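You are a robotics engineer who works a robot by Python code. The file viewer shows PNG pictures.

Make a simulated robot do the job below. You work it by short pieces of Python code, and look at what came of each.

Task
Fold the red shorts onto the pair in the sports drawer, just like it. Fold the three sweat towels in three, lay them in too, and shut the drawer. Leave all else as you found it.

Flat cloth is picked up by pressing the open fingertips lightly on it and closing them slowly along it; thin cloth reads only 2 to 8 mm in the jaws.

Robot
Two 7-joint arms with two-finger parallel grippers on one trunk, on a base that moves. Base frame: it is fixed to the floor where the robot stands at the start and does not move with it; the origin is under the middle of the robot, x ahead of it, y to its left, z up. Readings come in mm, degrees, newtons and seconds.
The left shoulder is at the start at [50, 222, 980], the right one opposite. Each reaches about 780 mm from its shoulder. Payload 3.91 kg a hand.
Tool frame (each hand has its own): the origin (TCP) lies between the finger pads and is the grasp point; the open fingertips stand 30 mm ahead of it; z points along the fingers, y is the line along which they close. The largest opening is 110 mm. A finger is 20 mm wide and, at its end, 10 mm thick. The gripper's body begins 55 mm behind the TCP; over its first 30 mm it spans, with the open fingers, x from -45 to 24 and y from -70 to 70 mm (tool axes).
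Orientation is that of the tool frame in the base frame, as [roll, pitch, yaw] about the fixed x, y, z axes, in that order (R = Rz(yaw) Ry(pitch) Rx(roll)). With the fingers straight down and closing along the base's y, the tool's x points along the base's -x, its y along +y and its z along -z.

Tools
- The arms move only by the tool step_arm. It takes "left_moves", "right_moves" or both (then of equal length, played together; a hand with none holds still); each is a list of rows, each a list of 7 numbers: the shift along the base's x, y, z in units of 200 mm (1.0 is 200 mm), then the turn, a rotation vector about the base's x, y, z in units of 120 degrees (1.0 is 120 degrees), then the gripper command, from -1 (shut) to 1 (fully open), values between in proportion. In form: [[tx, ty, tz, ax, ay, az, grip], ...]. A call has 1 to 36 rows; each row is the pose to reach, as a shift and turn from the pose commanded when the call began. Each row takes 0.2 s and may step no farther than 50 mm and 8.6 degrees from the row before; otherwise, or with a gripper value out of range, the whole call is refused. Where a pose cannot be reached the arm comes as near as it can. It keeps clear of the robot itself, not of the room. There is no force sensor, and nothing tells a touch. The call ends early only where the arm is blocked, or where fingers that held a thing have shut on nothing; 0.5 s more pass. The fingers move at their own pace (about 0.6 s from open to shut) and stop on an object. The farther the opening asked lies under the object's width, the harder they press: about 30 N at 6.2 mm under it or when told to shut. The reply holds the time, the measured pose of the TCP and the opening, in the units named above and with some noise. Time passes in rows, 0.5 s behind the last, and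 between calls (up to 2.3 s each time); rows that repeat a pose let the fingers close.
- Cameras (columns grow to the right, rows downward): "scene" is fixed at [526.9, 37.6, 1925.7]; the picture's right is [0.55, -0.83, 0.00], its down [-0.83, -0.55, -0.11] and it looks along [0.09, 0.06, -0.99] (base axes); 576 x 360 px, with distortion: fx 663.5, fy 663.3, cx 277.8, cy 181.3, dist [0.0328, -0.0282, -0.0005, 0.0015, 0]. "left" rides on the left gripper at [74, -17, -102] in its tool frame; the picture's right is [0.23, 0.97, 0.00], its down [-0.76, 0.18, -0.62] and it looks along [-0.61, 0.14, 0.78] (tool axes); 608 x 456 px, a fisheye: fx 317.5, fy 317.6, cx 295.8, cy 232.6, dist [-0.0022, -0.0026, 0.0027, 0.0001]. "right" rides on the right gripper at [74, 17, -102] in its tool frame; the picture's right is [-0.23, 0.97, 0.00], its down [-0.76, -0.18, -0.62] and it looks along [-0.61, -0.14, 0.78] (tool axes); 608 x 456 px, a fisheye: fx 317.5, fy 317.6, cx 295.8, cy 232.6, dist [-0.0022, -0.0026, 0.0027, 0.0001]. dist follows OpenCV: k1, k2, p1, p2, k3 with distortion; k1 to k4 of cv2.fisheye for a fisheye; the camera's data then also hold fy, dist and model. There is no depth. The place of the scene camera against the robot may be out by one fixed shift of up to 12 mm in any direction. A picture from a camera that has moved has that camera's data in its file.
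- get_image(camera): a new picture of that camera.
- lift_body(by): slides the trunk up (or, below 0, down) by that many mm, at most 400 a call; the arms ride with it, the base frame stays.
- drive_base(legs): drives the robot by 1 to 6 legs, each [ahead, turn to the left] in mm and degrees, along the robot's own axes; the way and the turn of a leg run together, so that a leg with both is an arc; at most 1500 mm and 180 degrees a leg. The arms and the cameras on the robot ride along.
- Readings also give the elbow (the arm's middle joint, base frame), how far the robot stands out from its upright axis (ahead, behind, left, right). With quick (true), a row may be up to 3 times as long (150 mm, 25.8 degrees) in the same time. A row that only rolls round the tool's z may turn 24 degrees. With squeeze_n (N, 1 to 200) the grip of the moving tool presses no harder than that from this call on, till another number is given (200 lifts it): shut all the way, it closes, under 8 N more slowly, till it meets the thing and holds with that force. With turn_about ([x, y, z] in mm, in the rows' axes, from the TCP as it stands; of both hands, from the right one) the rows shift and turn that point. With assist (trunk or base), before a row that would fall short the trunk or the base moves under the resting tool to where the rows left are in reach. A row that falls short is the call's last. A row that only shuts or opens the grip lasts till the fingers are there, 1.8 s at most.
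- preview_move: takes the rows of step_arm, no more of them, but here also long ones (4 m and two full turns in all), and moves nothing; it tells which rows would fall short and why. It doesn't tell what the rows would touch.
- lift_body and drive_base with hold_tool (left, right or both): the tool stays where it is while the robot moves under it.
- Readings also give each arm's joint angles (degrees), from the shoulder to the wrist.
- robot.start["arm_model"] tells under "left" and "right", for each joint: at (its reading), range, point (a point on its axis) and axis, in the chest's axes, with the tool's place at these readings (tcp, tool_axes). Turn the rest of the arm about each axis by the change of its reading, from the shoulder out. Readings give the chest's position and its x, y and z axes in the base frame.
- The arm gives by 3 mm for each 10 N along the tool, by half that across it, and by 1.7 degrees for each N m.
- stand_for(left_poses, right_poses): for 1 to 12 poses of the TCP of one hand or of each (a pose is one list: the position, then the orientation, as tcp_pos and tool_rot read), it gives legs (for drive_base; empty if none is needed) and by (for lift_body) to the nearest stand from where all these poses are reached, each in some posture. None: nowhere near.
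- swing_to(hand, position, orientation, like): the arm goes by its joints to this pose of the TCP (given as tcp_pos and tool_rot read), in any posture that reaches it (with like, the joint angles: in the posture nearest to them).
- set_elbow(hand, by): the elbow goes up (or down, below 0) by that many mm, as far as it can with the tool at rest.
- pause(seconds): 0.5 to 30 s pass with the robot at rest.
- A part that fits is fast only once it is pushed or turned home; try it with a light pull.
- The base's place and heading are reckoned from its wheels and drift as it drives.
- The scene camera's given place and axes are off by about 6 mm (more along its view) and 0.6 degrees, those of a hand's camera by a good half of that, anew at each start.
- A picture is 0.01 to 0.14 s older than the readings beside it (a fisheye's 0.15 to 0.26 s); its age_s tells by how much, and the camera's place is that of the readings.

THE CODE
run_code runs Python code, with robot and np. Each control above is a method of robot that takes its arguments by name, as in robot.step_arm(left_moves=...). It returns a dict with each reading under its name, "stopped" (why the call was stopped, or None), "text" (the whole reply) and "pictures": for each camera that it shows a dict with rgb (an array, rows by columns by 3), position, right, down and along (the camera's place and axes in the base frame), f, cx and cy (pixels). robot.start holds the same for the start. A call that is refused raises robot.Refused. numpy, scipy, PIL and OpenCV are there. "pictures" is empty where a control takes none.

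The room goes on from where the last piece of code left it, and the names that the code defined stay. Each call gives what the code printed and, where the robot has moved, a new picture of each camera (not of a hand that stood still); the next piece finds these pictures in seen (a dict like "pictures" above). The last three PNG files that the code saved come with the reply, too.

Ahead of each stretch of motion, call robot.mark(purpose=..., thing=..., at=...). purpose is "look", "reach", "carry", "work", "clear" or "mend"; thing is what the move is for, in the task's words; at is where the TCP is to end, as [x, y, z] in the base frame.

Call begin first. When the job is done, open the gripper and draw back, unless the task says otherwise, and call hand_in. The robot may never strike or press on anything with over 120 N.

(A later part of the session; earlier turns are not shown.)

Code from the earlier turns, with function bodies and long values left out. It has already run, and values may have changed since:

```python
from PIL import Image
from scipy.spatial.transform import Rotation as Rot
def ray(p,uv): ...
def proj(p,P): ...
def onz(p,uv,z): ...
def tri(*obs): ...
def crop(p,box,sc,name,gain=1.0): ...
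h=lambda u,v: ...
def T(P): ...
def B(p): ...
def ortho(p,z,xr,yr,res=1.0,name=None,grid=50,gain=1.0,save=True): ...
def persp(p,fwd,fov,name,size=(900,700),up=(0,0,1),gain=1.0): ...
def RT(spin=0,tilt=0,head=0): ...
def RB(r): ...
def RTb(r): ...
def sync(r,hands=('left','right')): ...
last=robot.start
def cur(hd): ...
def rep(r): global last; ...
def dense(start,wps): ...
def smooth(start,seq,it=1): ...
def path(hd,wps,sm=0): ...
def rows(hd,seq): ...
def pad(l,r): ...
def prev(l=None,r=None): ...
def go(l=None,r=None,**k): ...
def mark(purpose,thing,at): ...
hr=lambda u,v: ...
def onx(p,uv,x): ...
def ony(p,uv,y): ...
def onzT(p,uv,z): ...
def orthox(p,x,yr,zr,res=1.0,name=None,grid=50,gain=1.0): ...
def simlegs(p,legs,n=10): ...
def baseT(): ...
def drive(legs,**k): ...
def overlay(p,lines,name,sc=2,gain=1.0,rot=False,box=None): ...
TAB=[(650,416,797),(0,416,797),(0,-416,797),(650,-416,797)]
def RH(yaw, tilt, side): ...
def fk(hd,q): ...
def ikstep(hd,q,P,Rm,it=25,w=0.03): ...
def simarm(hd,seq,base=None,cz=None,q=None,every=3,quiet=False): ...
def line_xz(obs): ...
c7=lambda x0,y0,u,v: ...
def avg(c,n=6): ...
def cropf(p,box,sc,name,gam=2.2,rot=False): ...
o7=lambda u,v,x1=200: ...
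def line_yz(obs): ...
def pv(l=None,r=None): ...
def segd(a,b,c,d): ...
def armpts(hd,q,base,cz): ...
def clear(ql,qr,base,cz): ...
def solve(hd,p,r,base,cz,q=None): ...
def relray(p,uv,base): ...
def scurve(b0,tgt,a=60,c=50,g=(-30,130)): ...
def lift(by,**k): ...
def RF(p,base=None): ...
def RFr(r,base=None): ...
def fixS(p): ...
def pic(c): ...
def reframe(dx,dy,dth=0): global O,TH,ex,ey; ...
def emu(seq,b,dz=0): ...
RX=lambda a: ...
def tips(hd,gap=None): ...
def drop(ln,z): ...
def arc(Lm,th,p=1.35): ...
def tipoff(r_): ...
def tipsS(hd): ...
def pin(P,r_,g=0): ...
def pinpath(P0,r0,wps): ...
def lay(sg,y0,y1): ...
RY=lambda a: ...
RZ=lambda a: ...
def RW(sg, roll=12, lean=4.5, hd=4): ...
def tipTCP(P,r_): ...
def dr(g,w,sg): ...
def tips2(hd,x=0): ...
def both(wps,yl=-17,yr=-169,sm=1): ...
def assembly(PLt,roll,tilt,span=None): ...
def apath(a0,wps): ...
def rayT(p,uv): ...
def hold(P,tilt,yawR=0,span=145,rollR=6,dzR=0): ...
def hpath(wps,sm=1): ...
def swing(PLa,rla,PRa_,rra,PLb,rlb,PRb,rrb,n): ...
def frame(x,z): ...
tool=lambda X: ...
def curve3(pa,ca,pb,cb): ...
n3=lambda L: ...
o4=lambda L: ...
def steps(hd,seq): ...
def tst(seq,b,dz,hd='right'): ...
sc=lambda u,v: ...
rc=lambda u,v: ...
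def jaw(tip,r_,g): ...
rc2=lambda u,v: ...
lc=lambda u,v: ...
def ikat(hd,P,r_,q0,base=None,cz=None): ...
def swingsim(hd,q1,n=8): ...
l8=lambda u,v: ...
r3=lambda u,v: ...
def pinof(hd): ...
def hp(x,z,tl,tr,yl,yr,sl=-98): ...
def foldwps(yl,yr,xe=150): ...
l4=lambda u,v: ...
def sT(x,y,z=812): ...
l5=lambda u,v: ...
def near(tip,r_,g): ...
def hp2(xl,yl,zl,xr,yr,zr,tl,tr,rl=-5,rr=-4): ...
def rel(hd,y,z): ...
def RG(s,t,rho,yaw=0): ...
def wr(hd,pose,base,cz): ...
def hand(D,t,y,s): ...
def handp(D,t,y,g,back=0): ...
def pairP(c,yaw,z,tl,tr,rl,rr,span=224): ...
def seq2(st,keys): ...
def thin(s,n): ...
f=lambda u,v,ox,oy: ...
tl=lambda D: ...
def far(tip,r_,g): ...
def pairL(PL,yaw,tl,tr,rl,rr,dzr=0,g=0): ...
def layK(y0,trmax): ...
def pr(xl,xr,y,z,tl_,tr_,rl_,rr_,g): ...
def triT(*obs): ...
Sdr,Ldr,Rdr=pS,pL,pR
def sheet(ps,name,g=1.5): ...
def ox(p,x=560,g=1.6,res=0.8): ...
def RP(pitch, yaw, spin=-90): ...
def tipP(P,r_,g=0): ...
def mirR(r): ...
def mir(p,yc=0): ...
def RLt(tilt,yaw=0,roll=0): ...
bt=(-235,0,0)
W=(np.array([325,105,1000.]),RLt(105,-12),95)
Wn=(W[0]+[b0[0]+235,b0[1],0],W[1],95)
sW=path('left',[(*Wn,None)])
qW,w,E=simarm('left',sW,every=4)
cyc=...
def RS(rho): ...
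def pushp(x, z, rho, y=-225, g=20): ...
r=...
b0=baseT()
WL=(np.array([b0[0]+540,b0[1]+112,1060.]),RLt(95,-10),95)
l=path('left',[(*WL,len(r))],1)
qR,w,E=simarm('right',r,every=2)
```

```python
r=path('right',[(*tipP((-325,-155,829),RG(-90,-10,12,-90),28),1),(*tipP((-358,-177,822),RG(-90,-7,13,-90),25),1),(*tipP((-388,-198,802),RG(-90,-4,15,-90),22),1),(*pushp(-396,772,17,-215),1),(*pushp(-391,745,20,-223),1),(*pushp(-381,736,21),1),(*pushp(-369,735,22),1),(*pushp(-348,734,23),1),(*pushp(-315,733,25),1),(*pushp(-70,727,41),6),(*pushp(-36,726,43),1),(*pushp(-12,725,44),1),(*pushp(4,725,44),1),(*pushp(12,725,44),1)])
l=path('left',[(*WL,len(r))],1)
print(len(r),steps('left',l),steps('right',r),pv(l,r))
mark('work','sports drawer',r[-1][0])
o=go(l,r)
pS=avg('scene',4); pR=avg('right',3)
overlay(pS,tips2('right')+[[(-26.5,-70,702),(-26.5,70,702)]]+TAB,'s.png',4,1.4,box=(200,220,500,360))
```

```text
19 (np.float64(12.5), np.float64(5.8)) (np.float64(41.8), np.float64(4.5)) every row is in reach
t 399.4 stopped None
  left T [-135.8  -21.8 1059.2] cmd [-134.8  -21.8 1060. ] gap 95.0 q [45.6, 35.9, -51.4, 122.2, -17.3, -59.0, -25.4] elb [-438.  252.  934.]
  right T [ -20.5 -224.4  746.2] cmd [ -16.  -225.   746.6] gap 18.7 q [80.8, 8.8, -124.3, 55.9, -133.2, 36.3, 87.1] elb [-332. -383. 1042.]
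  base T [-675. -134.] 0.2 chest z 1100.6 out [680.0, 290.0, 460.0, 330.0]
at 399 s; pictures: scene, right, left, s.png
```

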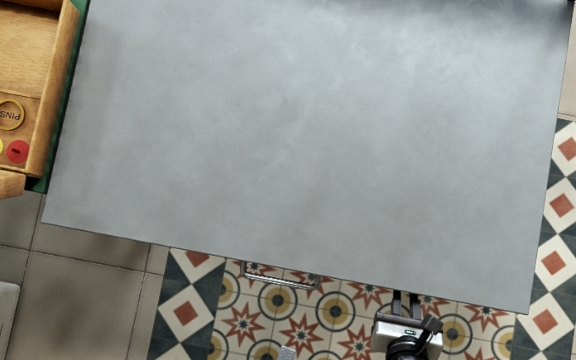

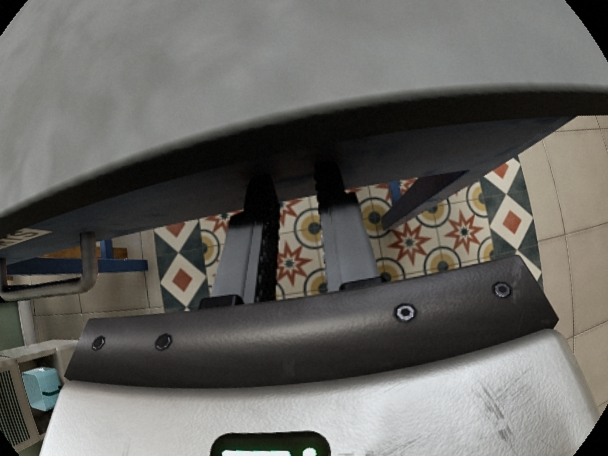

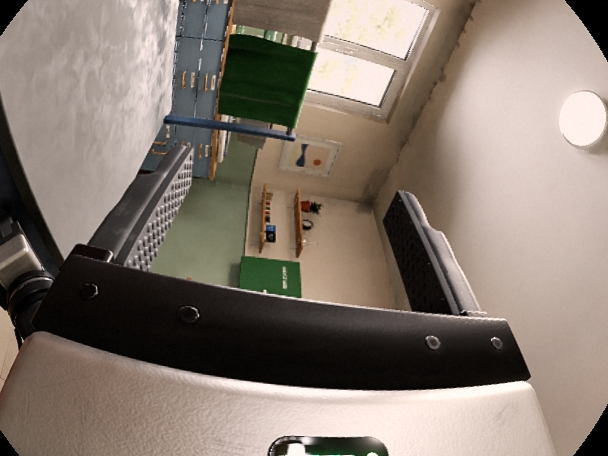

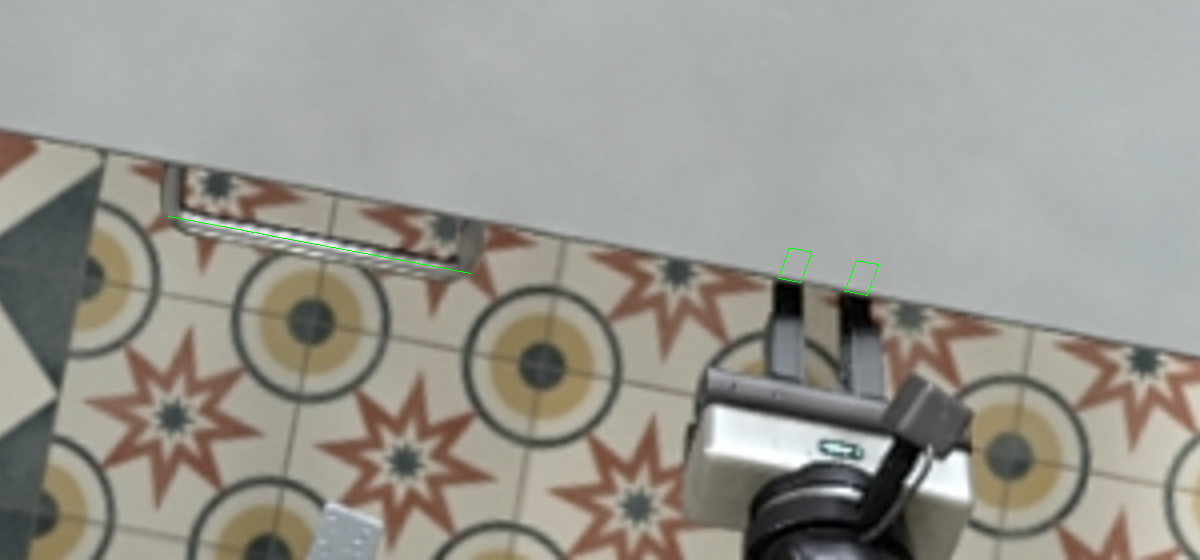

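```python
yc=baseT()[1]
WR=mir(WL,yc)
r1=path('right',[(*pushp(-25,730,44),1),(*pushp(-60,755,46),1),(*pushp(-90,790,50),1),(*pushp(-105,830,55),1)])
qR,w,E=simarm('right',r1,every=1)
r2=dense(r1[-1],[(*WR,None)])
q2,w,E=simarm('right',r2,q=qR,every=2); print(w,pv(None,r1+r2))
qlike=np.array(last['left_joint angles'])
base=baseT(); Rz=RZ(base[2]); c=np.array([base[0],base[1],last['chest position'][2]])
for s in np.linspace(0,1,9):
    p,M,pts,_=fk('right',qR+(qlike-qR)*s); print(round(s,2),'tcp',(Rz.apply(p)+c).round(0),'z',Rz.apply(M[:,2]).round(2),'elb',(Rz.apply(pts[3])+c).round(0))
```

```text
0 [ -53. -225.  752.] [  81.   15. -120.   69. -143.   44.   94.] err 0 0 elb [-337. -414. 1046.]
1 [ -89. -225.  776.] [  83.   21. -117.   84. -150.   53.   99.] err 0 0 elb [-343. -444. 1054.]
2 [-119. -225.  809.] [  84.   26. -115.   97. -156.   62.  103.] err 0 0 elb [-350. -467. 1064.]
3 [-135. -225.  847.] [  86.   28. -114.  106. -161.   69.  105.] err 0 0 elb [-354. -480. 1075.]
0 [-135. -227.  864.] [  85.   32. -110.  108. -163.   68.  109.] err 0 0 elb [-363. -497. 1071.]
2 [-135. -230.  896.] [ 112.   21. -140.  113. -164.   58.  151.] err 2 1 elb [-356. -451. 1191.]
4 [-135. -233.  929.] [ 114.   38. -132.  117. -164.   61.  148.] err 77 10 elb [-396. -528. 1186.]
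6 [-135. -236.  962.] [ 120.   49. -132.  121. -164.   63.  153.] err 135 18 elb [-439. -571. 1192.]
8 [-135. -239.  995.] [  99.   51. -104.  121. -164.   62.  154.] err 70 12 elb [-424. -575. 1128.]
10 [-135. -242. 1027.] [  62.   48.  -58.  122. -164.   57.  139.] err 35 11 elb [-434. -567. 1010.]
12 [-135. -246. 1060.] [  16.  -21.    2.  121. -164.   46.   58.] err 15 5 elb [-527. -248.  840.]
189.74452425894665 right hand would fall short: row 7, 8, 9, 10, 11, 12, 13, 14, 15, 16, 17 (row 7: joint 3, 5 at its end (1 is at the shoulder); short by 5.0 mm and 3.0 degrees; another posture of the arm reaches the last pose; with assist the robot looks for a place from which the rows are in reach)
0.0 tcp [-135. -225.  847.] z [ 0.82 -0.   -0.57] elb [-354. -480. 1075.]
0.12 tcp [-195. -155.  820.] z [ 0.55  0.32 -0.77] elb [-359. -484. 1054.]
0.25 tcp [-254.  -87.  844.] z [ 0.28  0.65 -0.7 ] elb [-365. -488. 1034.]
0.38 tcp [-289.  -40.  912.] z [ 0.12  0.9  -0.41] elb [-373. -492. 1014.]
0.5 tcp [-289.  -28.  997.] z [ 0.14  0.99 -0.03] elb [-383. -497.  996.]
0.62 tcp [-256.  -54. 1070.] z [0.32 0.9  0.29] elb [-394. -501.  979.]
0.75 tcp [-207. -109. 1109.] z [0.59 0.68 0.43] elb [-407. -506.  962.]
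0.88 tcp [-160. -177. 1102.] z [0.84 0.41 0.35] elb [-421. -512.  948.]
1.0 tcp [-135. -241. 1059.] z [0.98 0.18 0.08] elb [-436. -517.  934.]
at 399 s; pictures: scene
```

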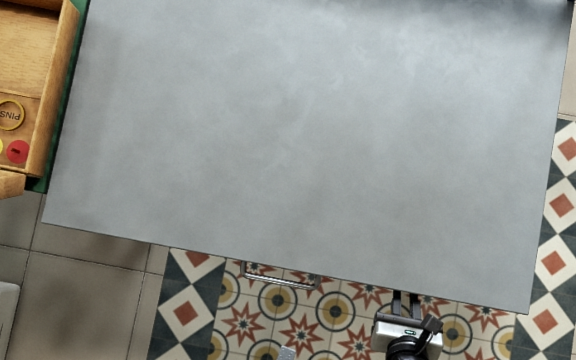

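```python
def swsim(hd,q0,q1,n=8):
    base=baseT(); Rz=RZ(base[2]); c=np.array([base[0],base[1],last['chest position'][2]])
    for s in np.linspace(0,1,n+1):
        q=q0+(q1-q0)*s; p,M,pts,_=fk(hd,q); print(round(s,2),'tcp',(Rz.apply(p)+c).round(0),'z',Rz.apply(M[:,2]).round(2),'elb',(Rz.apply(pts[3])+c).round(0))
b0=baseT()
r1=path('right',[(*pushp(-22,730,44,-230),1),(*pushp(-48,758,46,-245),1),(*pushp(-58,795,48,-265),1)])
qR,w,E=simarm('right',r1,every=1)
for rx,ry,z in((600,-170,1040),(620,-200,1020)):
    WR=mir((np.array([b0[0]+rx,b0[1]-ry,z]),RLt(95,-8),95),b0[1])
    q1,e,el=ikat('right',WR[0],WR[1],np.array([62,25,-70,85,-15,-40,-5.])); print(q1.round(0),e,el); swsim('right',qR,q1)
```

```text
0 [ -50. -230.  752.] [  81.   15. -120.   69. -142.   43.   93.] err 0 0 elb [-337. -416. 1046.]
1 [ -77. -245.  779.] [  83.   23. -117.   83. -149.   50.   96.] err 0 0 elb [-346. -455. 1057.]
2 [ -87. -265.  815.] [  85.   30. -114.   92. -151.   54.   95.] err 0 0 elb [-358. -488. 1071.]
[ 58.  47. -65. 109. -20. -49.  -5.] 0 [-435. -560.  994.]
0.0 tcp [ -87. -265.  815.] z [ 0.74 -0.   -0.67] elb [-358. -488. 1071.]
0.12 tcp [-127. -209.  802.] z [ 0.56  0.29 -0.77] elb [-365. -497. 1058.]
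0.25 tcp [-159. -155.  826.] z [ 0.42  0.58 -0.69] elb [-372. -506. 1046.]
0.38 tcp [-172. -119.  878.] z [ 0.37  0.8  -0.47] elb [-381. -515. 1034.]
0.5 tcp [-166. -110.  943.] z [ 0.42  0.89 -0.19] elb [-390. -524. 1024.]
0.62 tcp [-144. -132. 1002.] z [0.56 0.83 0.07] elb [-400. -534. 1015.]
0.75 tcp [-114. -178. 1042.] z [0.73 0.64 0.22] elb [-411. -542. 1007.]
0.88 tcp [ -88. -240. 1054.] z [0.89 0.39 0.22] elb [-423. -551. 1000.]
1.0 tcp [ -75. -304. 1040.] z [0.99 0.14 0.09] elb [-435. -560.  994.]
[ 56.  48. -64. 104. -24. -41.  -1.] 0 [-444. -566.  989.]
0.0 tcp [ -87. -265.  815.] z [ 0.74 -0.   -0.67] elb [-358. -488. 1071.]
0.12 tcp [-122. -217.  800.] z [ 0.57  0.27 -0.78] elb [-366. -498. 1057.]
0.25 tcp [-149. -170.  818.] z [ 0.44  0.54 -0.72] elb [-374. -508. 1043.]
0.38 tcp [-158. -138.  862.] z [ 0.4   0.75 -0.52] elb [-384. -518. 1031.]
0.5 tcp [-149. -131.  919.] z [ 0.45  0.85 -0.26] elb [-394. -528. 1020.]
0.62 tcp [-125. -152.  974.] z [ 0.58  0.81 -0.02] elb [-406. -538. 1010.]
0.75 tcp [ -95. -199. 1013.] z [0.75 0.65 0.14] elb [-418. -547. 1002.]
0.88 tcp [ -69. -264. 1029.] z [0.9  0.4  0.18] elb [-431. -557.  995.]
1.0 tcp [ -55. -334. 1020.] z [0.99 0.14 0.09] elb [-444. -566.  989.]
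at 399 s; pictures: none, as the robot has not moved
```

```python
WR=mir((np.array([b0[0]+600,b0[1]+175,1045]),RLt(95,-8),20),b0[1])
q1,e,el=ikat('right',WR[0],WR[1],np.array([62,25,-70,85,-15,-40,-5.]))
mark('clear','sports drawer',r1[-1][0]); print(steps('right',r1))
o=go(None,r1)
mark('reach','sweat towel',WR[0])
o=robot.swing_to(hand='right',position=[float(v) for v in B(WR[0])],orientation=[float(v) for v in RB(WR[1]).as_euler('xyz',degrees=True)],like=[float(v) for v in q1]); sync(o); rep(o)
print(cur('right')[2])
legs=scurve(baseT(),(-262,-20,0)) if False else None
from scipy.optimize import fsolve
def arcs(b0,tgt):
    f=lambda v:simlegs(b0,[[v[0],v[1]],[v[0],tgt[2]-b0[2]-v[1]]])[-1][:2]-np.array(tgt[:2])
    v=fsolve(f,[(tgt[0]-b0[0])/2,10]); return np.round([[v[0],v[1]],[v[0],tgt[2]-b0[2]-v[1]]],1).tolist()
print(arcs(baseT(),(-245,-20,0)))
```

```text
(np.float64(42.7), np.float64(2.0))
t 400.5 stopped None
  left T [-134.1  -22.2 1058.4] cmd [-134.8  -21.8 1060. ] gap 95.0 q [45.2, 35.9, -51.5, 121.9, -17.8, -58.7, -25.1] elb [-439.  252.  936.]
  right T [ -87.  -265.4  814. ] cmd [ -87.  -265.   815.1] gap 18.7 q [91.5, 27.1, -124.0, 91.9, -150.4, 50.2, 102.9] elb [-351. -475. 1099.]
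  base T [-675. -134.] 0.2 chest z 1103.4 out [620.0, 290.0, 460.0, 420.0]
t 404.4 stopped None
  left T [-134.2  -22.1 1058.8] cmd [-134.2  -22.1 1058.8] gap 95.0 q [45.5, 35.8, -51.4, 122.0, -17.4, -58.9, -25.4] elb [-438.  252.  935.]
  right T [ -74.4 -308.7 1045.4] cmd [ -74.4 -308.7 1045.4] gap 18.7 q [83.1, 50.6, -95.4, 109.9, -20.2, -53.9, 14.2] elb [-420. -571. 1075.]
  base T [-675. -134.] 0.2 chest z 1101.4 out [630.0, 290.0, 460.0, 500.0]
20.0
[[224.8, 29.3], [224.8, -29.5]]
at 404 s; pictures: scene, right
```

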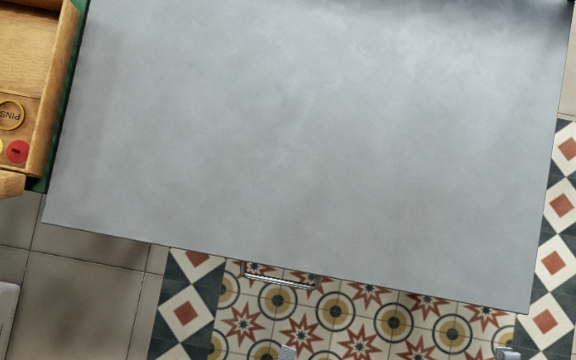

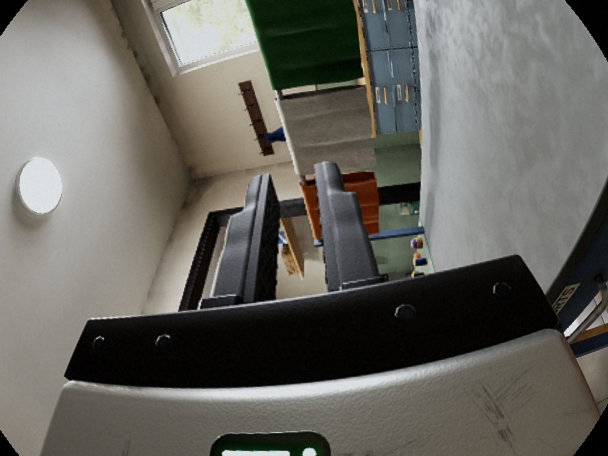

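```python
legs=arcs(baseT(),(-242,-20,0)); print(legs)
mark('reach','sweat towel',(300,92,1060))
o=drive(legs)
pS=avg('scene',4); pL=avg('left',4); pR=avg('right',4)
overlay(pS,tips2('right')+tips2('left')+TAB,'s.png',2,1.4)
cropf(pL,(0,0,608,456),2,'a.png',1.5); cropf(pR,(0,0,608,456),2,'b.png',1.5)
```

```text
[[226.2, 29.1], [226.2, -29.3]]
t 408.0 stopped None
  left T [ 285.5   70.2 1058.8] cmd [ 285.5   70.2 1058.8] gap 95.0 q [45.6, 35.7, -51.4, 121.9, -17.4, -58.9, -25.5] elb [-11. 351. 935.]
  right T [ 337.3 -216.7 1045. ] cmd [ 337.3 -216.7 1045. ] gap 18.7 q [82.8, 50.6, -95.2, 110.1, -20.3, -54.0, 14.0] elb [ -14. -472. 1074.]
  base T [-256.  -24.] -1.1 chest z 1101.4 out [630.0, 290.0, 450.0, 500.0]
at 408 s; pictures: scene, right, left, s.png, a.png, b.png
```

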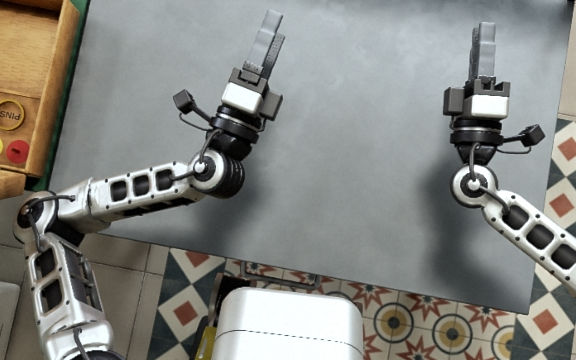

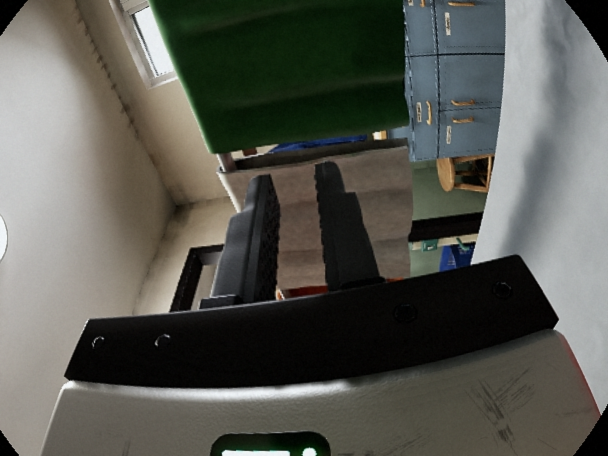

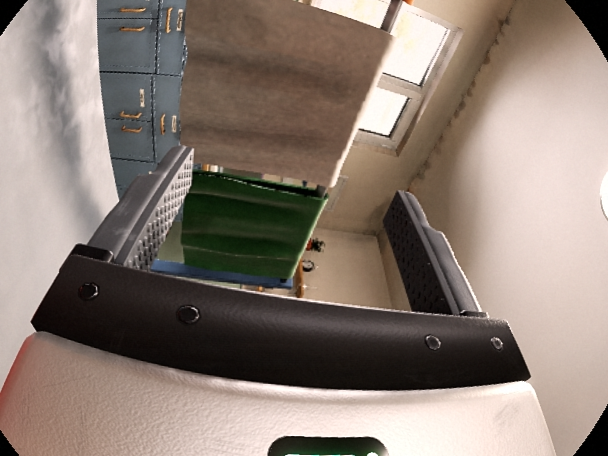

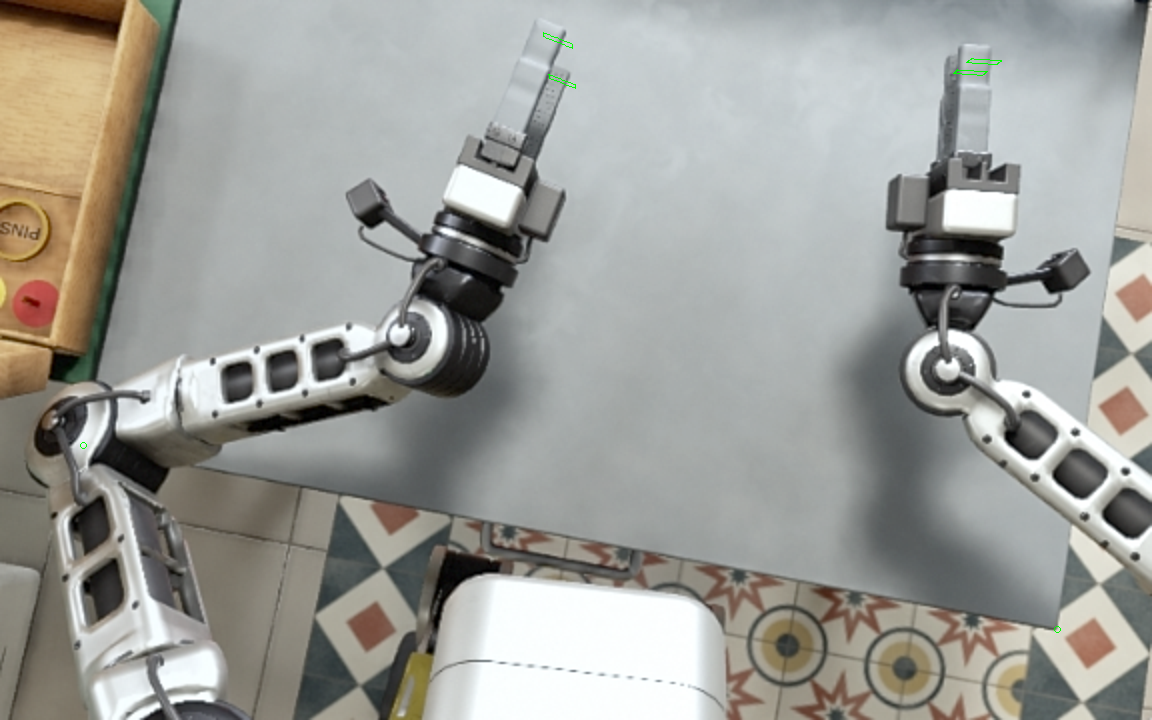

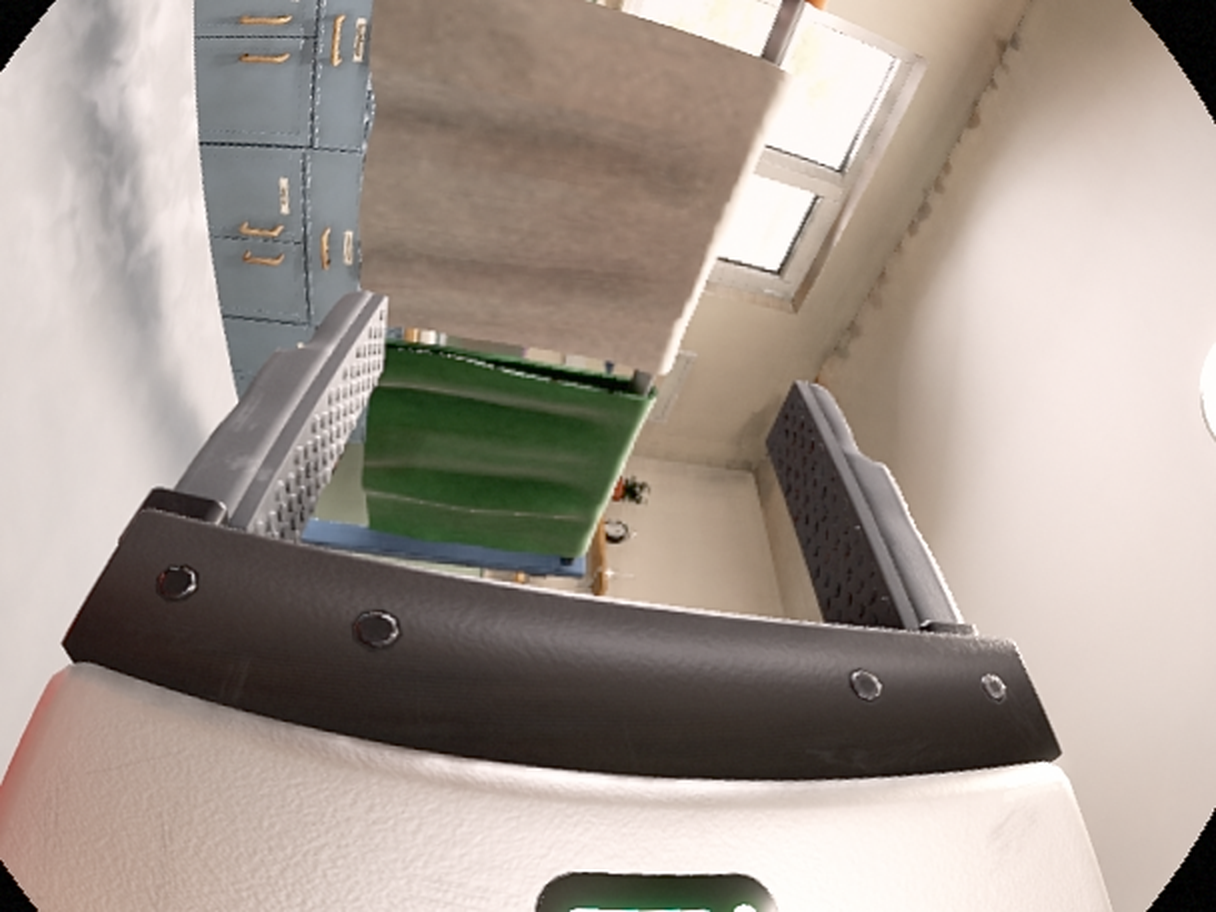

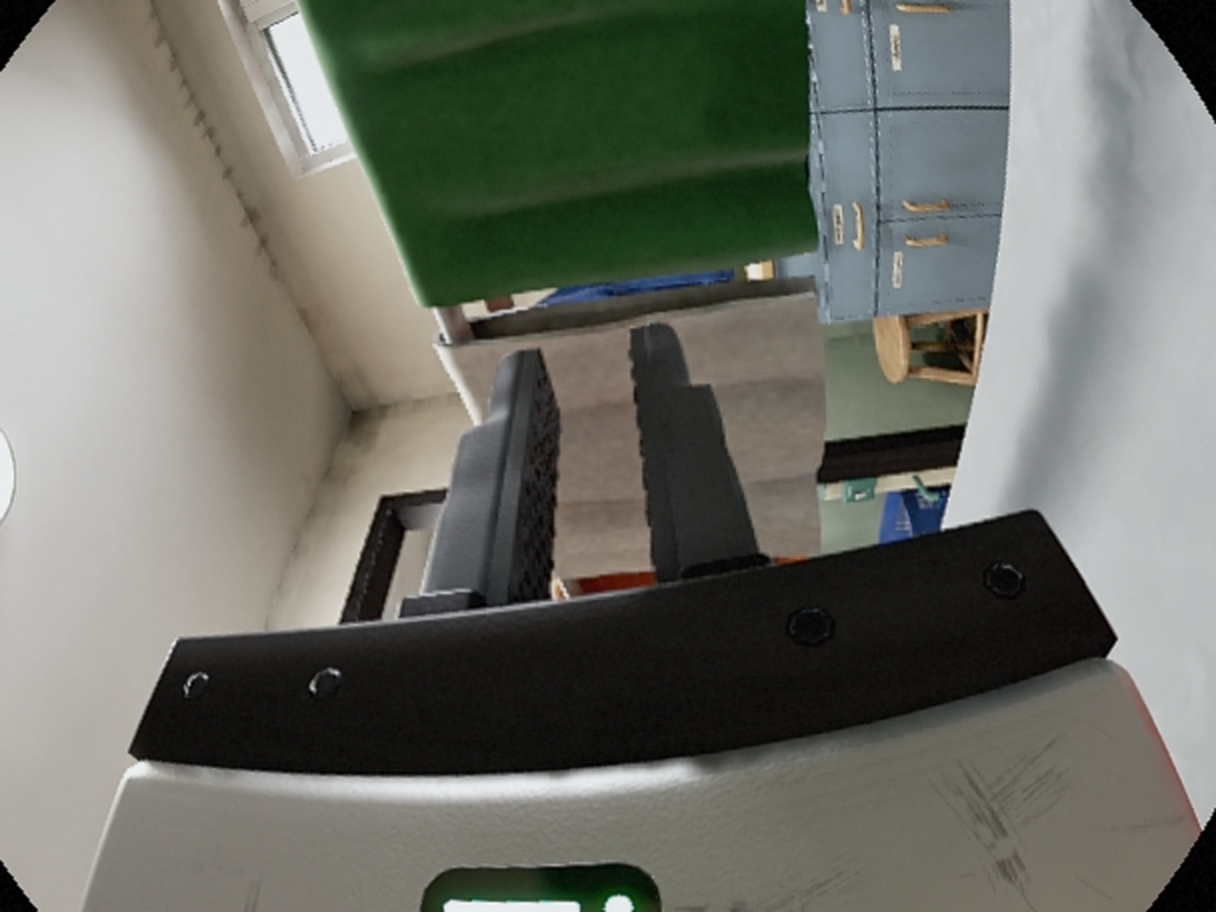

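```python
for hd,uv in(('left',(549,22)),('right',(974,44))):
    q=[np.array(t) for t in tips2(hd)]; up=max(q,key=lambda t:t[:,2].mean())[:4]; c=up.mean(0)
    P=onzT(pS,(uv[0]/2-.5,uv[1]/2-.5),c[2])[0]; print(hd,c.round(1),P.round(1),(P-c).round(1))
```

```text
left [ 310.7   65.1 1113.5] [ 321.5   73.  1113.5] [10.8  7.9  0. ]
right [ 365.8 -213.5 1062.5] [ 376.6 -205.  1062.5] [10.9  8.5  0. ]
at 408 s; pictures: none, as the robot has not moved
```

```python
reframe(-10.5,-8.0); print(baseT())
pS=avg('scene',4); pL=avg('left',6); pR=avg('right',6)
def ox2(p,x,yr,zr,res,g=1.5):
    orthox(p,x,yr,zr,res,'_t.png',gain=g); return np.array(Image.open('_t.png'))
A_=np.vstack([ox2(pL,550,(-450,250),(900,1200),0.6),ox2(pR,550,(-450,250),(900,1200),0.6)])
import os; os.remove('_t.png')
Image.fromarray(A_).save('a.png')
print(T(pL['position']),T(pR['position']))
print('beige top right',triT((pL,(333,186)),(pR,(218,172))),'green top left',triT((pL,(328,197)),(pR,(212,153))))
```

```text
(np.float64(-245.52075863896997), np.float64(-16.003426917296675), np.float64(-1.0835595490393786))
[ 213.29071929  170.52090854 1033.6       ] [ 257.42331798 -293.07003586 1019.5       ]
beige top right (array([ 552., -115., 1171.]), [1.6, 1.6]) green top left (array([ 554., -140., 1171.]), [0.4, 0.4])
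at 408 s; pictures: a.png
```

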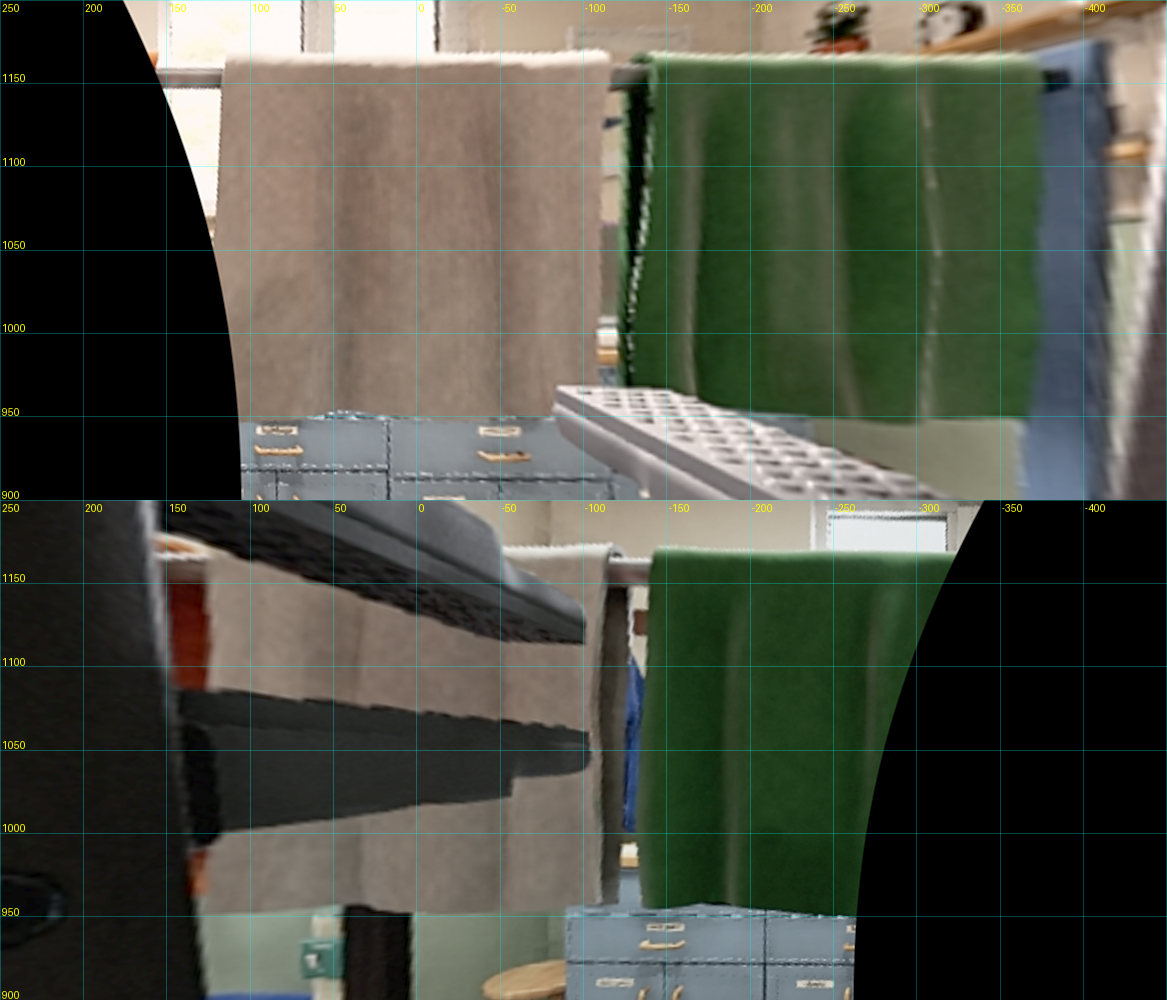

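```python
def RRt(tilt,yaw=0,roll=0): return mirR(RLt(tilt,yaw,roll))   # right hand, mirrored
L0,R0_=pL,pR
l=path('left',[(*jaw((490,108,938),RLt(105,-12),95),7)],1); r=path('right',[(*jaw((490,-106,938),RRt(105,-12),95),7)],1)
print(steps('left',l),steps('right',r),pv(l,r))
simarm('left',l,every=1); simarm('right',r,every=2)
print(wr('left',jaw((565,100,945),RLt(105,-12),95),baseT(),1100),wr('right',jaw((565,-95,945),RRt(105,-12),95),baseT(),1100))
```

```text
(np.float64(25.5), np.float64(1.5)) (np.float64(22.1), np.float64(1.7)) every row is in reach
0 [ 318.   84. 1047.] [ 45.  35. -51. 116. -21. -53. -23.] err 0 0 elb [ -1. 358. 930.]
1 [ 340.   89. 1035.] [ 44.  34. -50. 110. -25. -47. -20.] err 0 0 elb [ -2. 353. 925.]
2 [ 362.   95. 1023.] [ 43.  32. -49. 104. -30. -41. -16.] err 0 0 elb [ -1. 346. 919.]
3 [ 384.  100. 1012.] [ 42.  30. -48.  97. -36. -35. -12.] err 0 0 elb [  0. 336. 913.]
4 [ 406.  106. 1000.] [ 42.  26. -45.  90. -44. -29.  -6.] err 0 0 elb [  3. 321. 907.]
5 [428. 111. 988.] [ 41.  22. -40.  82. -56. -22.   1.] err 0 0 elb [  5. 301. 899.]
6 [450. 117. 976.] [ 40.  16. -33.  73. -77. -15.  16.] err 0 0 elb [  9. 273. 891.]
0 [ 362. -195. 1035.] [ 79.  48. -93. 106. -25. -53.  16.] err 0 0 elb [   7. -450. 1061.]
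2 [ 391. -168. 1015.] [ 74.  40. -90.  95. -34. -50.  20.] err 0 0 elb [  28. -419. 1034.]
4 [ 421. -141.  996.] [ 69.  32. -86.  83. -44. -46.  26.] err 0 0 elb [  45. -383. 1009.]
6 [ 450. -115.  976.] [ 66.  22. -84.  68. -57. -42.  37.] err 0 0 elb [  58. -339.  989.]
(564, 587, 173) (577, 592, -114)
at 408 s; pictures: scene
```

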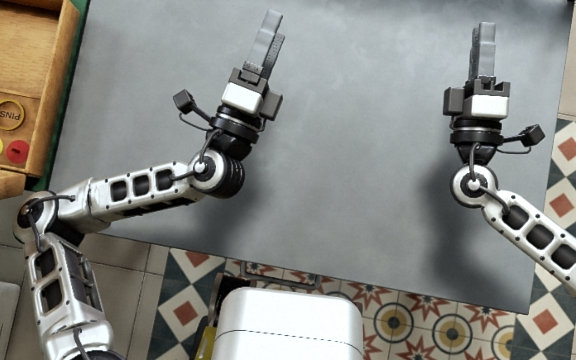

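```python
mark('reach','beige sweat towel',l[-1][0])
o=go(l,r)
pL=avg('left',6); pR=avg('right',6)
cropf(pL,(0,0,608,456),2,'a.png',1.5); cropf(pR,(0,0,608,456),2,'b.png',1.5)
print(T(pL['position']),T(pR['position']))
```

```text
t 410.5 stopped None
  left T [448.4 117.2 977.8] cmd [449.6 116.6 976.1] gap 95.0 q [40.6, 17.7, -35.1, 73.2, -74.9, -16.1, 16.6] elb [ 10. 277. 895.]
  right T [ 449.6 -115.5  977.4] cmd [ 449.6 -114.6  976.1] gap 94.7 q [71.9, 21.7, -94.0, 67.3, -52.0, -46.3, 40.4] elb [  66. -340. 1013.]
  base T [-245.  -16.] -1.2 chest z 1102.0 out [740.0, 290.0, 370.0, 380.0]
[372.49315002 208.88698795 934.3       ] [ 373.14769849 -206.59710509  935.3       ]
at 410 s; pictures: scene, right, left, a.png, b.png
```

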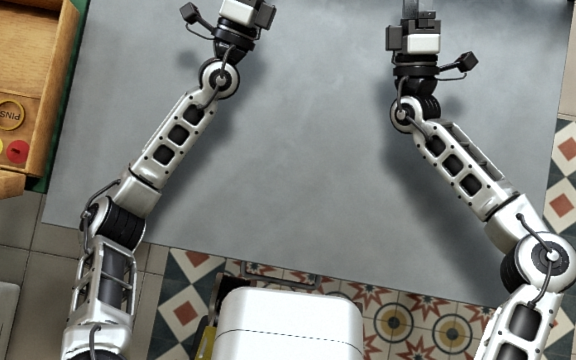

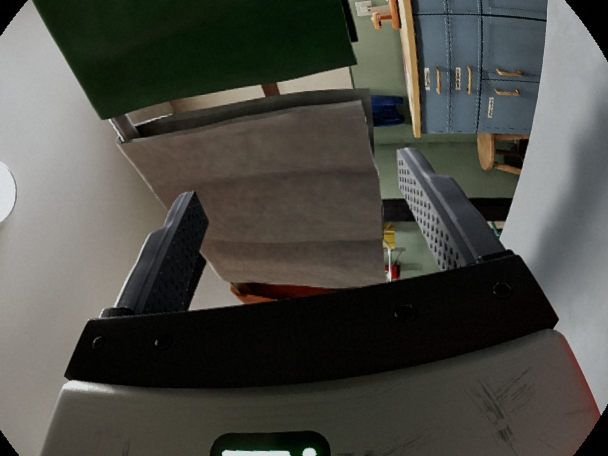

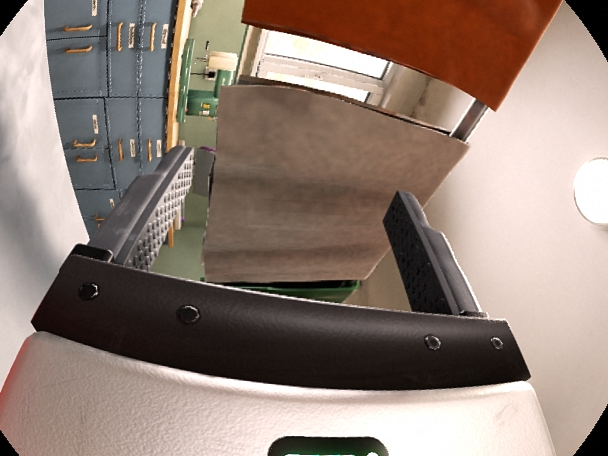

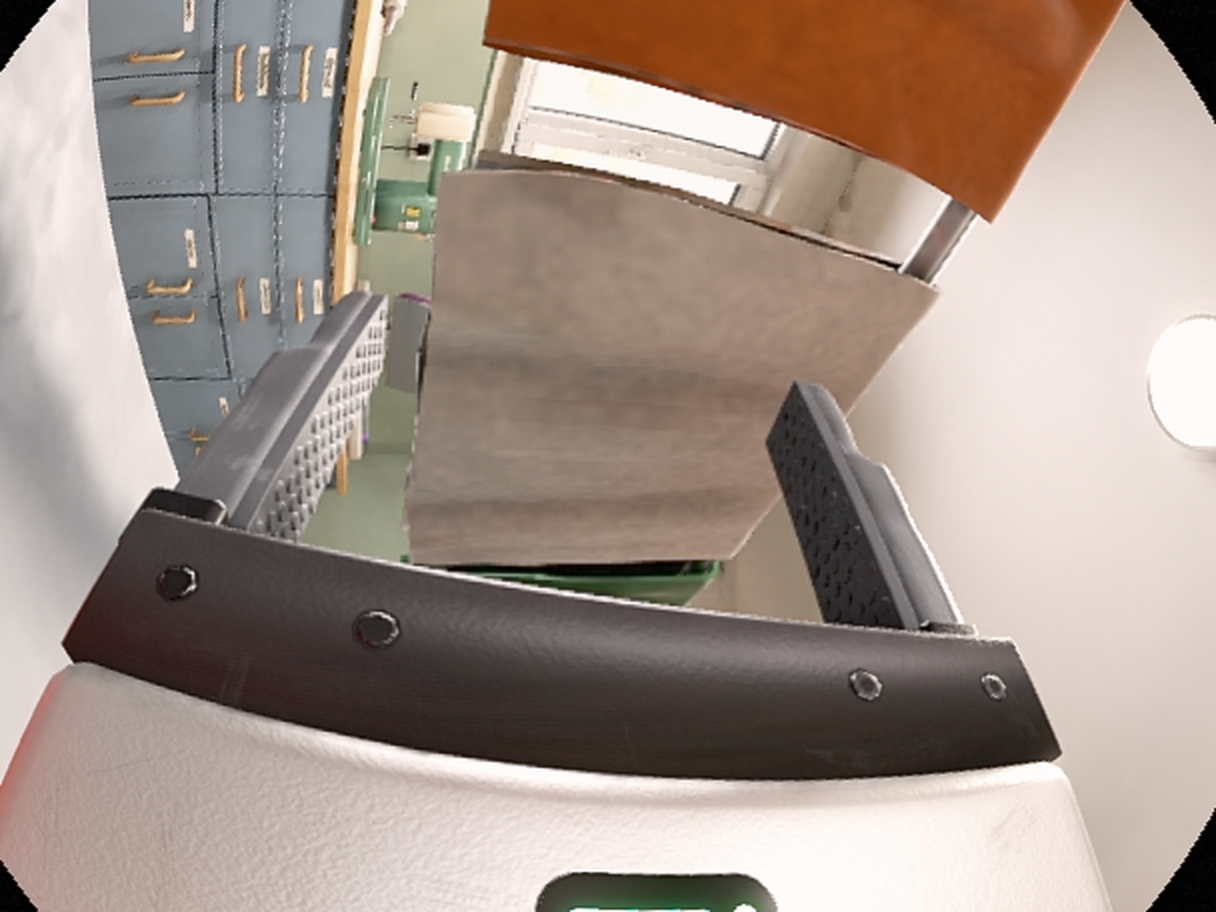

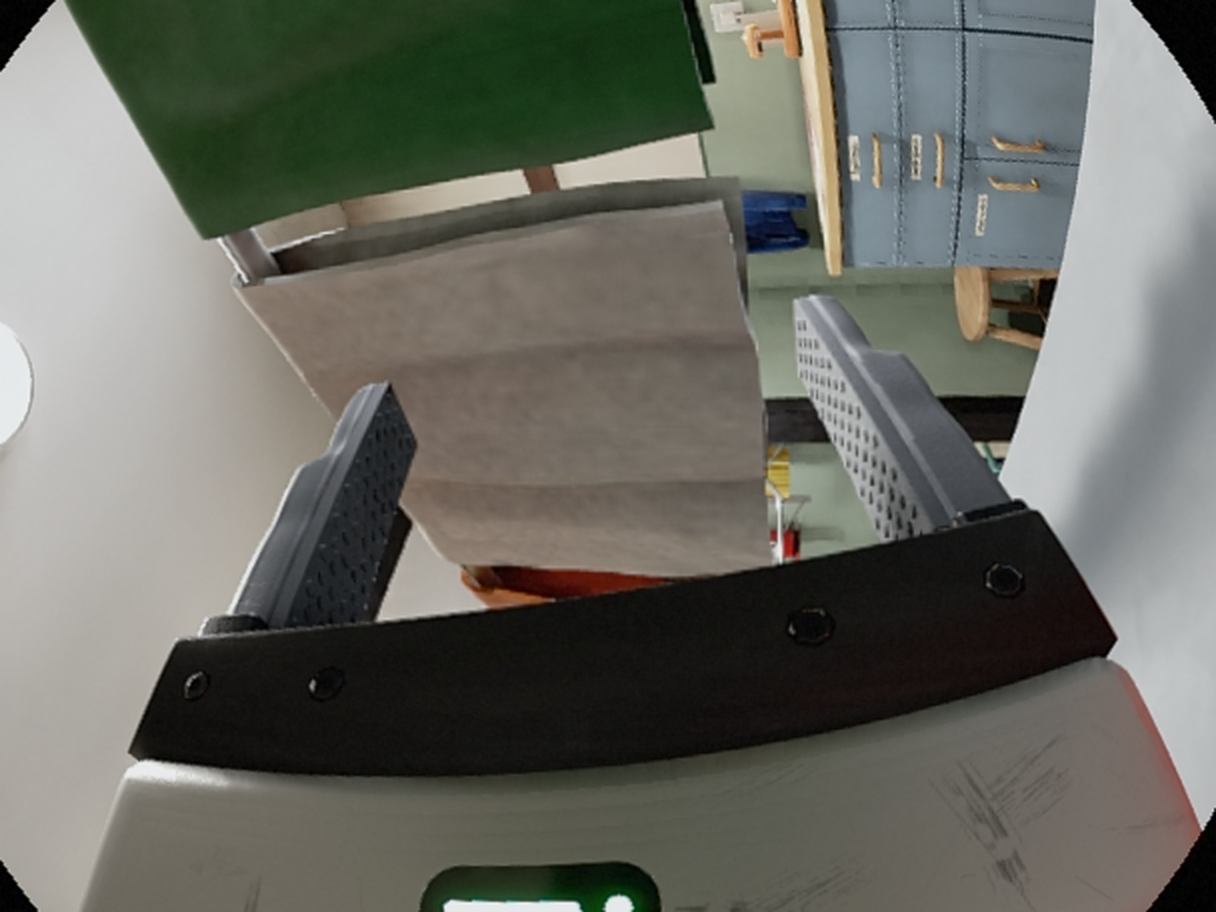

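```python
h_=lambda u,v:(u/2-.5,v/2-.5)
print('front right',triT((pR,h_(722,201)),(pL,h_(412,560))),triT((pR,h_(722,201)),(R0_,h_(816,293))))
print('back right',triT((pR,h_(738,177)),(R0_,h_(815,277))))
print('front left',triT((pL,h_(442,173)),(pR,h_(772,574))))
print('top left',triT((pL,h_(941,290)),(L0,h_(789,71))),triT((pL,h_(941,290)),(pR,h_(450,565))),'top right',triT((pR,h_(232,281)),(pL,h_(731,559))))
A_=np.vstack([ox2(pL,545,(-130,170),(920,1020),0.25,1.8),ox2(pR,545,(-170,130),(920,1020),0.25,1.8)]); os.remove('_t.png')
Image.fromarray(A_).save('a.png')
A_=np.vstack([ortho(L0,953,(490,610),(-150,150),0.25,None,gain=1.8),ortho(R0_,953,(490,610),(-150,150),0.25,None,gain=1.8)])
Image.fromarray(A_).save('b.png')
```

```text
front right (array([ 553., -110.,  958.]), [0.2, 0.2]) (array([ 549., -112.,  958.]), [0.9, 0.9])
back right (array([ 569., -109.,  954.]), [0.9, 0.9])
front left (array([550., 122., 953.]), [3.4, 3.4])
top left (array([ 546.,  117., 1164.]), [0.6, 0.6]) (array([ 545.,  118., 1165.]), [1.8, 1.8]) top right (array([ 549., -119., 1170.]), [0.1, 0.1])
at 410 s; pictures: a.png, b.png
```

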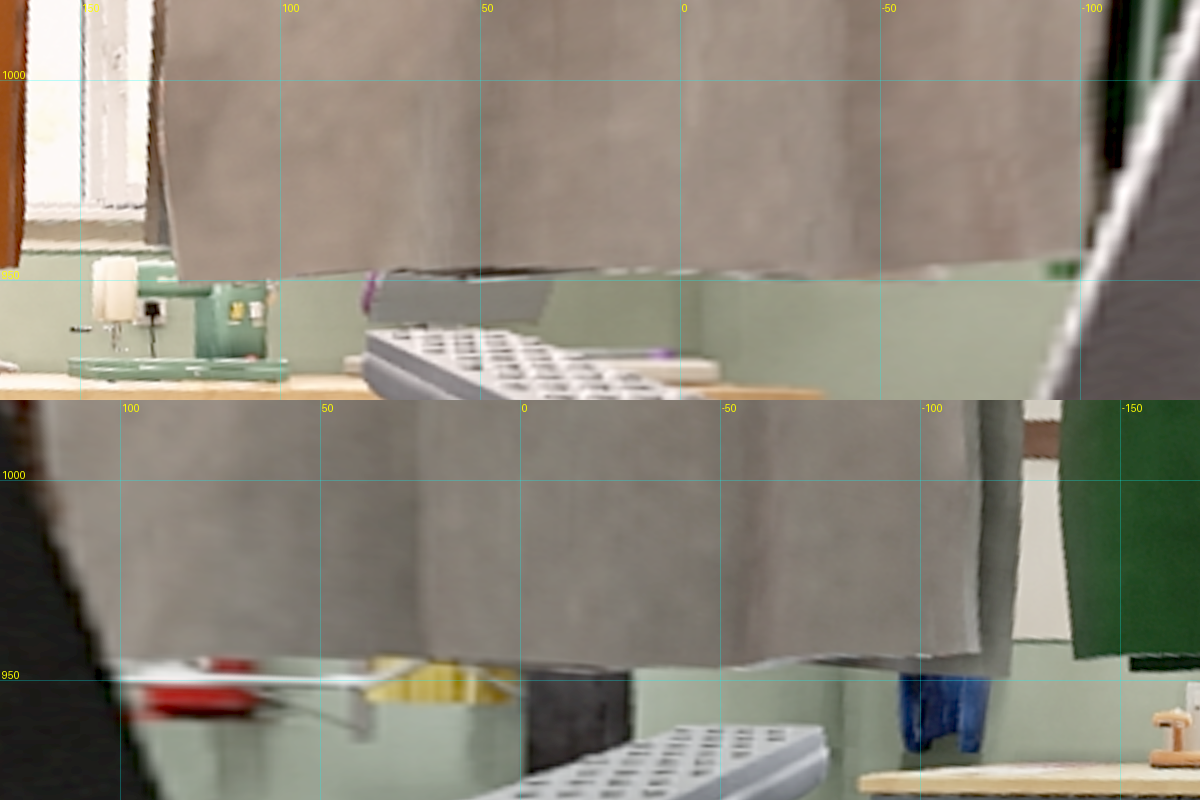

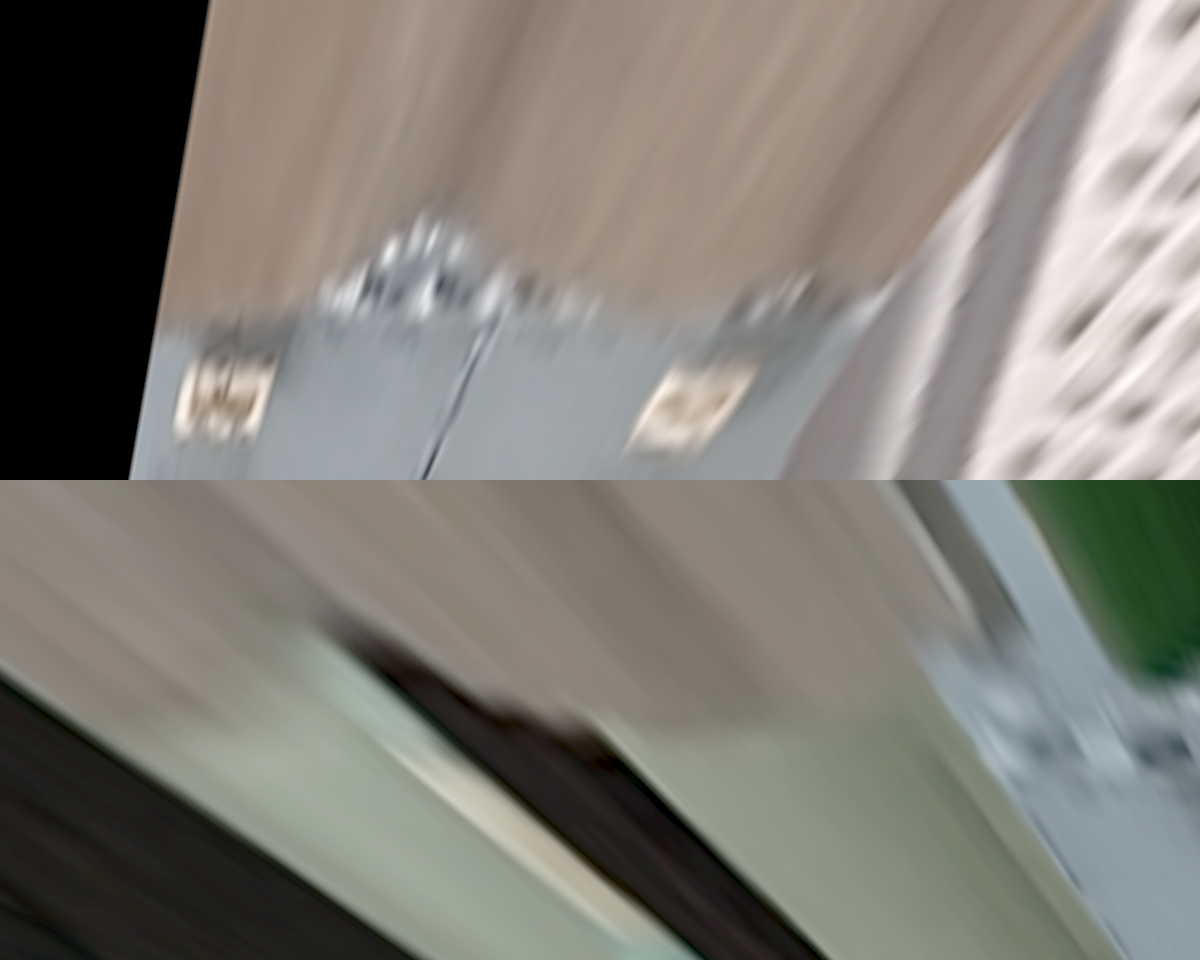

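```python
L1_,R1_=pL,pR
rl,rr=RLt(105,-12),RRt(105,-14)
l=path('left',[(*jaw((535,102,939),rl,95),2),(*jaw((559,100,941),rl,95),2)],0); r=path('right',[(*jaw((538,-96,941),rr,95),2),(*jaw((563,-92,944),rr,95),2)],0)
print(steps('left',l),steps('right',r),pv(l,r)); print(simarm('right',r,quiet=True)[:2])
mark('reach','beige sweat towel',l[-1][0])
o=go(l,r)
pL=avg('left',6); pR=avg('right',6)
cropf(pL,(120,0,460,320),3,'a.png',1.6); cropf(pR,(160,0,500,320),3,'b.png',1.6)
```

```text
(np.float64(22.7), np.float64(0.0)) (np.float64(24.6), np.float64(1.0)) every row is in reach
(array([ 73.20537917,   3.5405715 , -92.04603698,  28.30042286,
       -76.26271029, -32.90248332,  70.93922552]), np.float64(6.929842273666452e-13))
t 411.7 stopped None
  left T [517.1 108.9 980.2] cmd [518.6 108.6 979.1] gap 95.0 q [58.4, 12.0, -49.6, 43.5, -103.7, -20.7, 58.7] elb [ 67. 244. 959.]
  right T [ 523.5 -102.5  983.4] cmd [ 523.  -102.   982.1] gap 94.7 q [74.6, 2.1, -97.8, 26.1, -72.5, -33.7, 73.0] elb [  86. -239. 1020.]
  base T [-245.  -16.] -1.2 chest z 1102.0 out [820.0, 290.0, 340.0, 290.0]
at 412 s; pictures: scene, right, left, a.png, b.png
```

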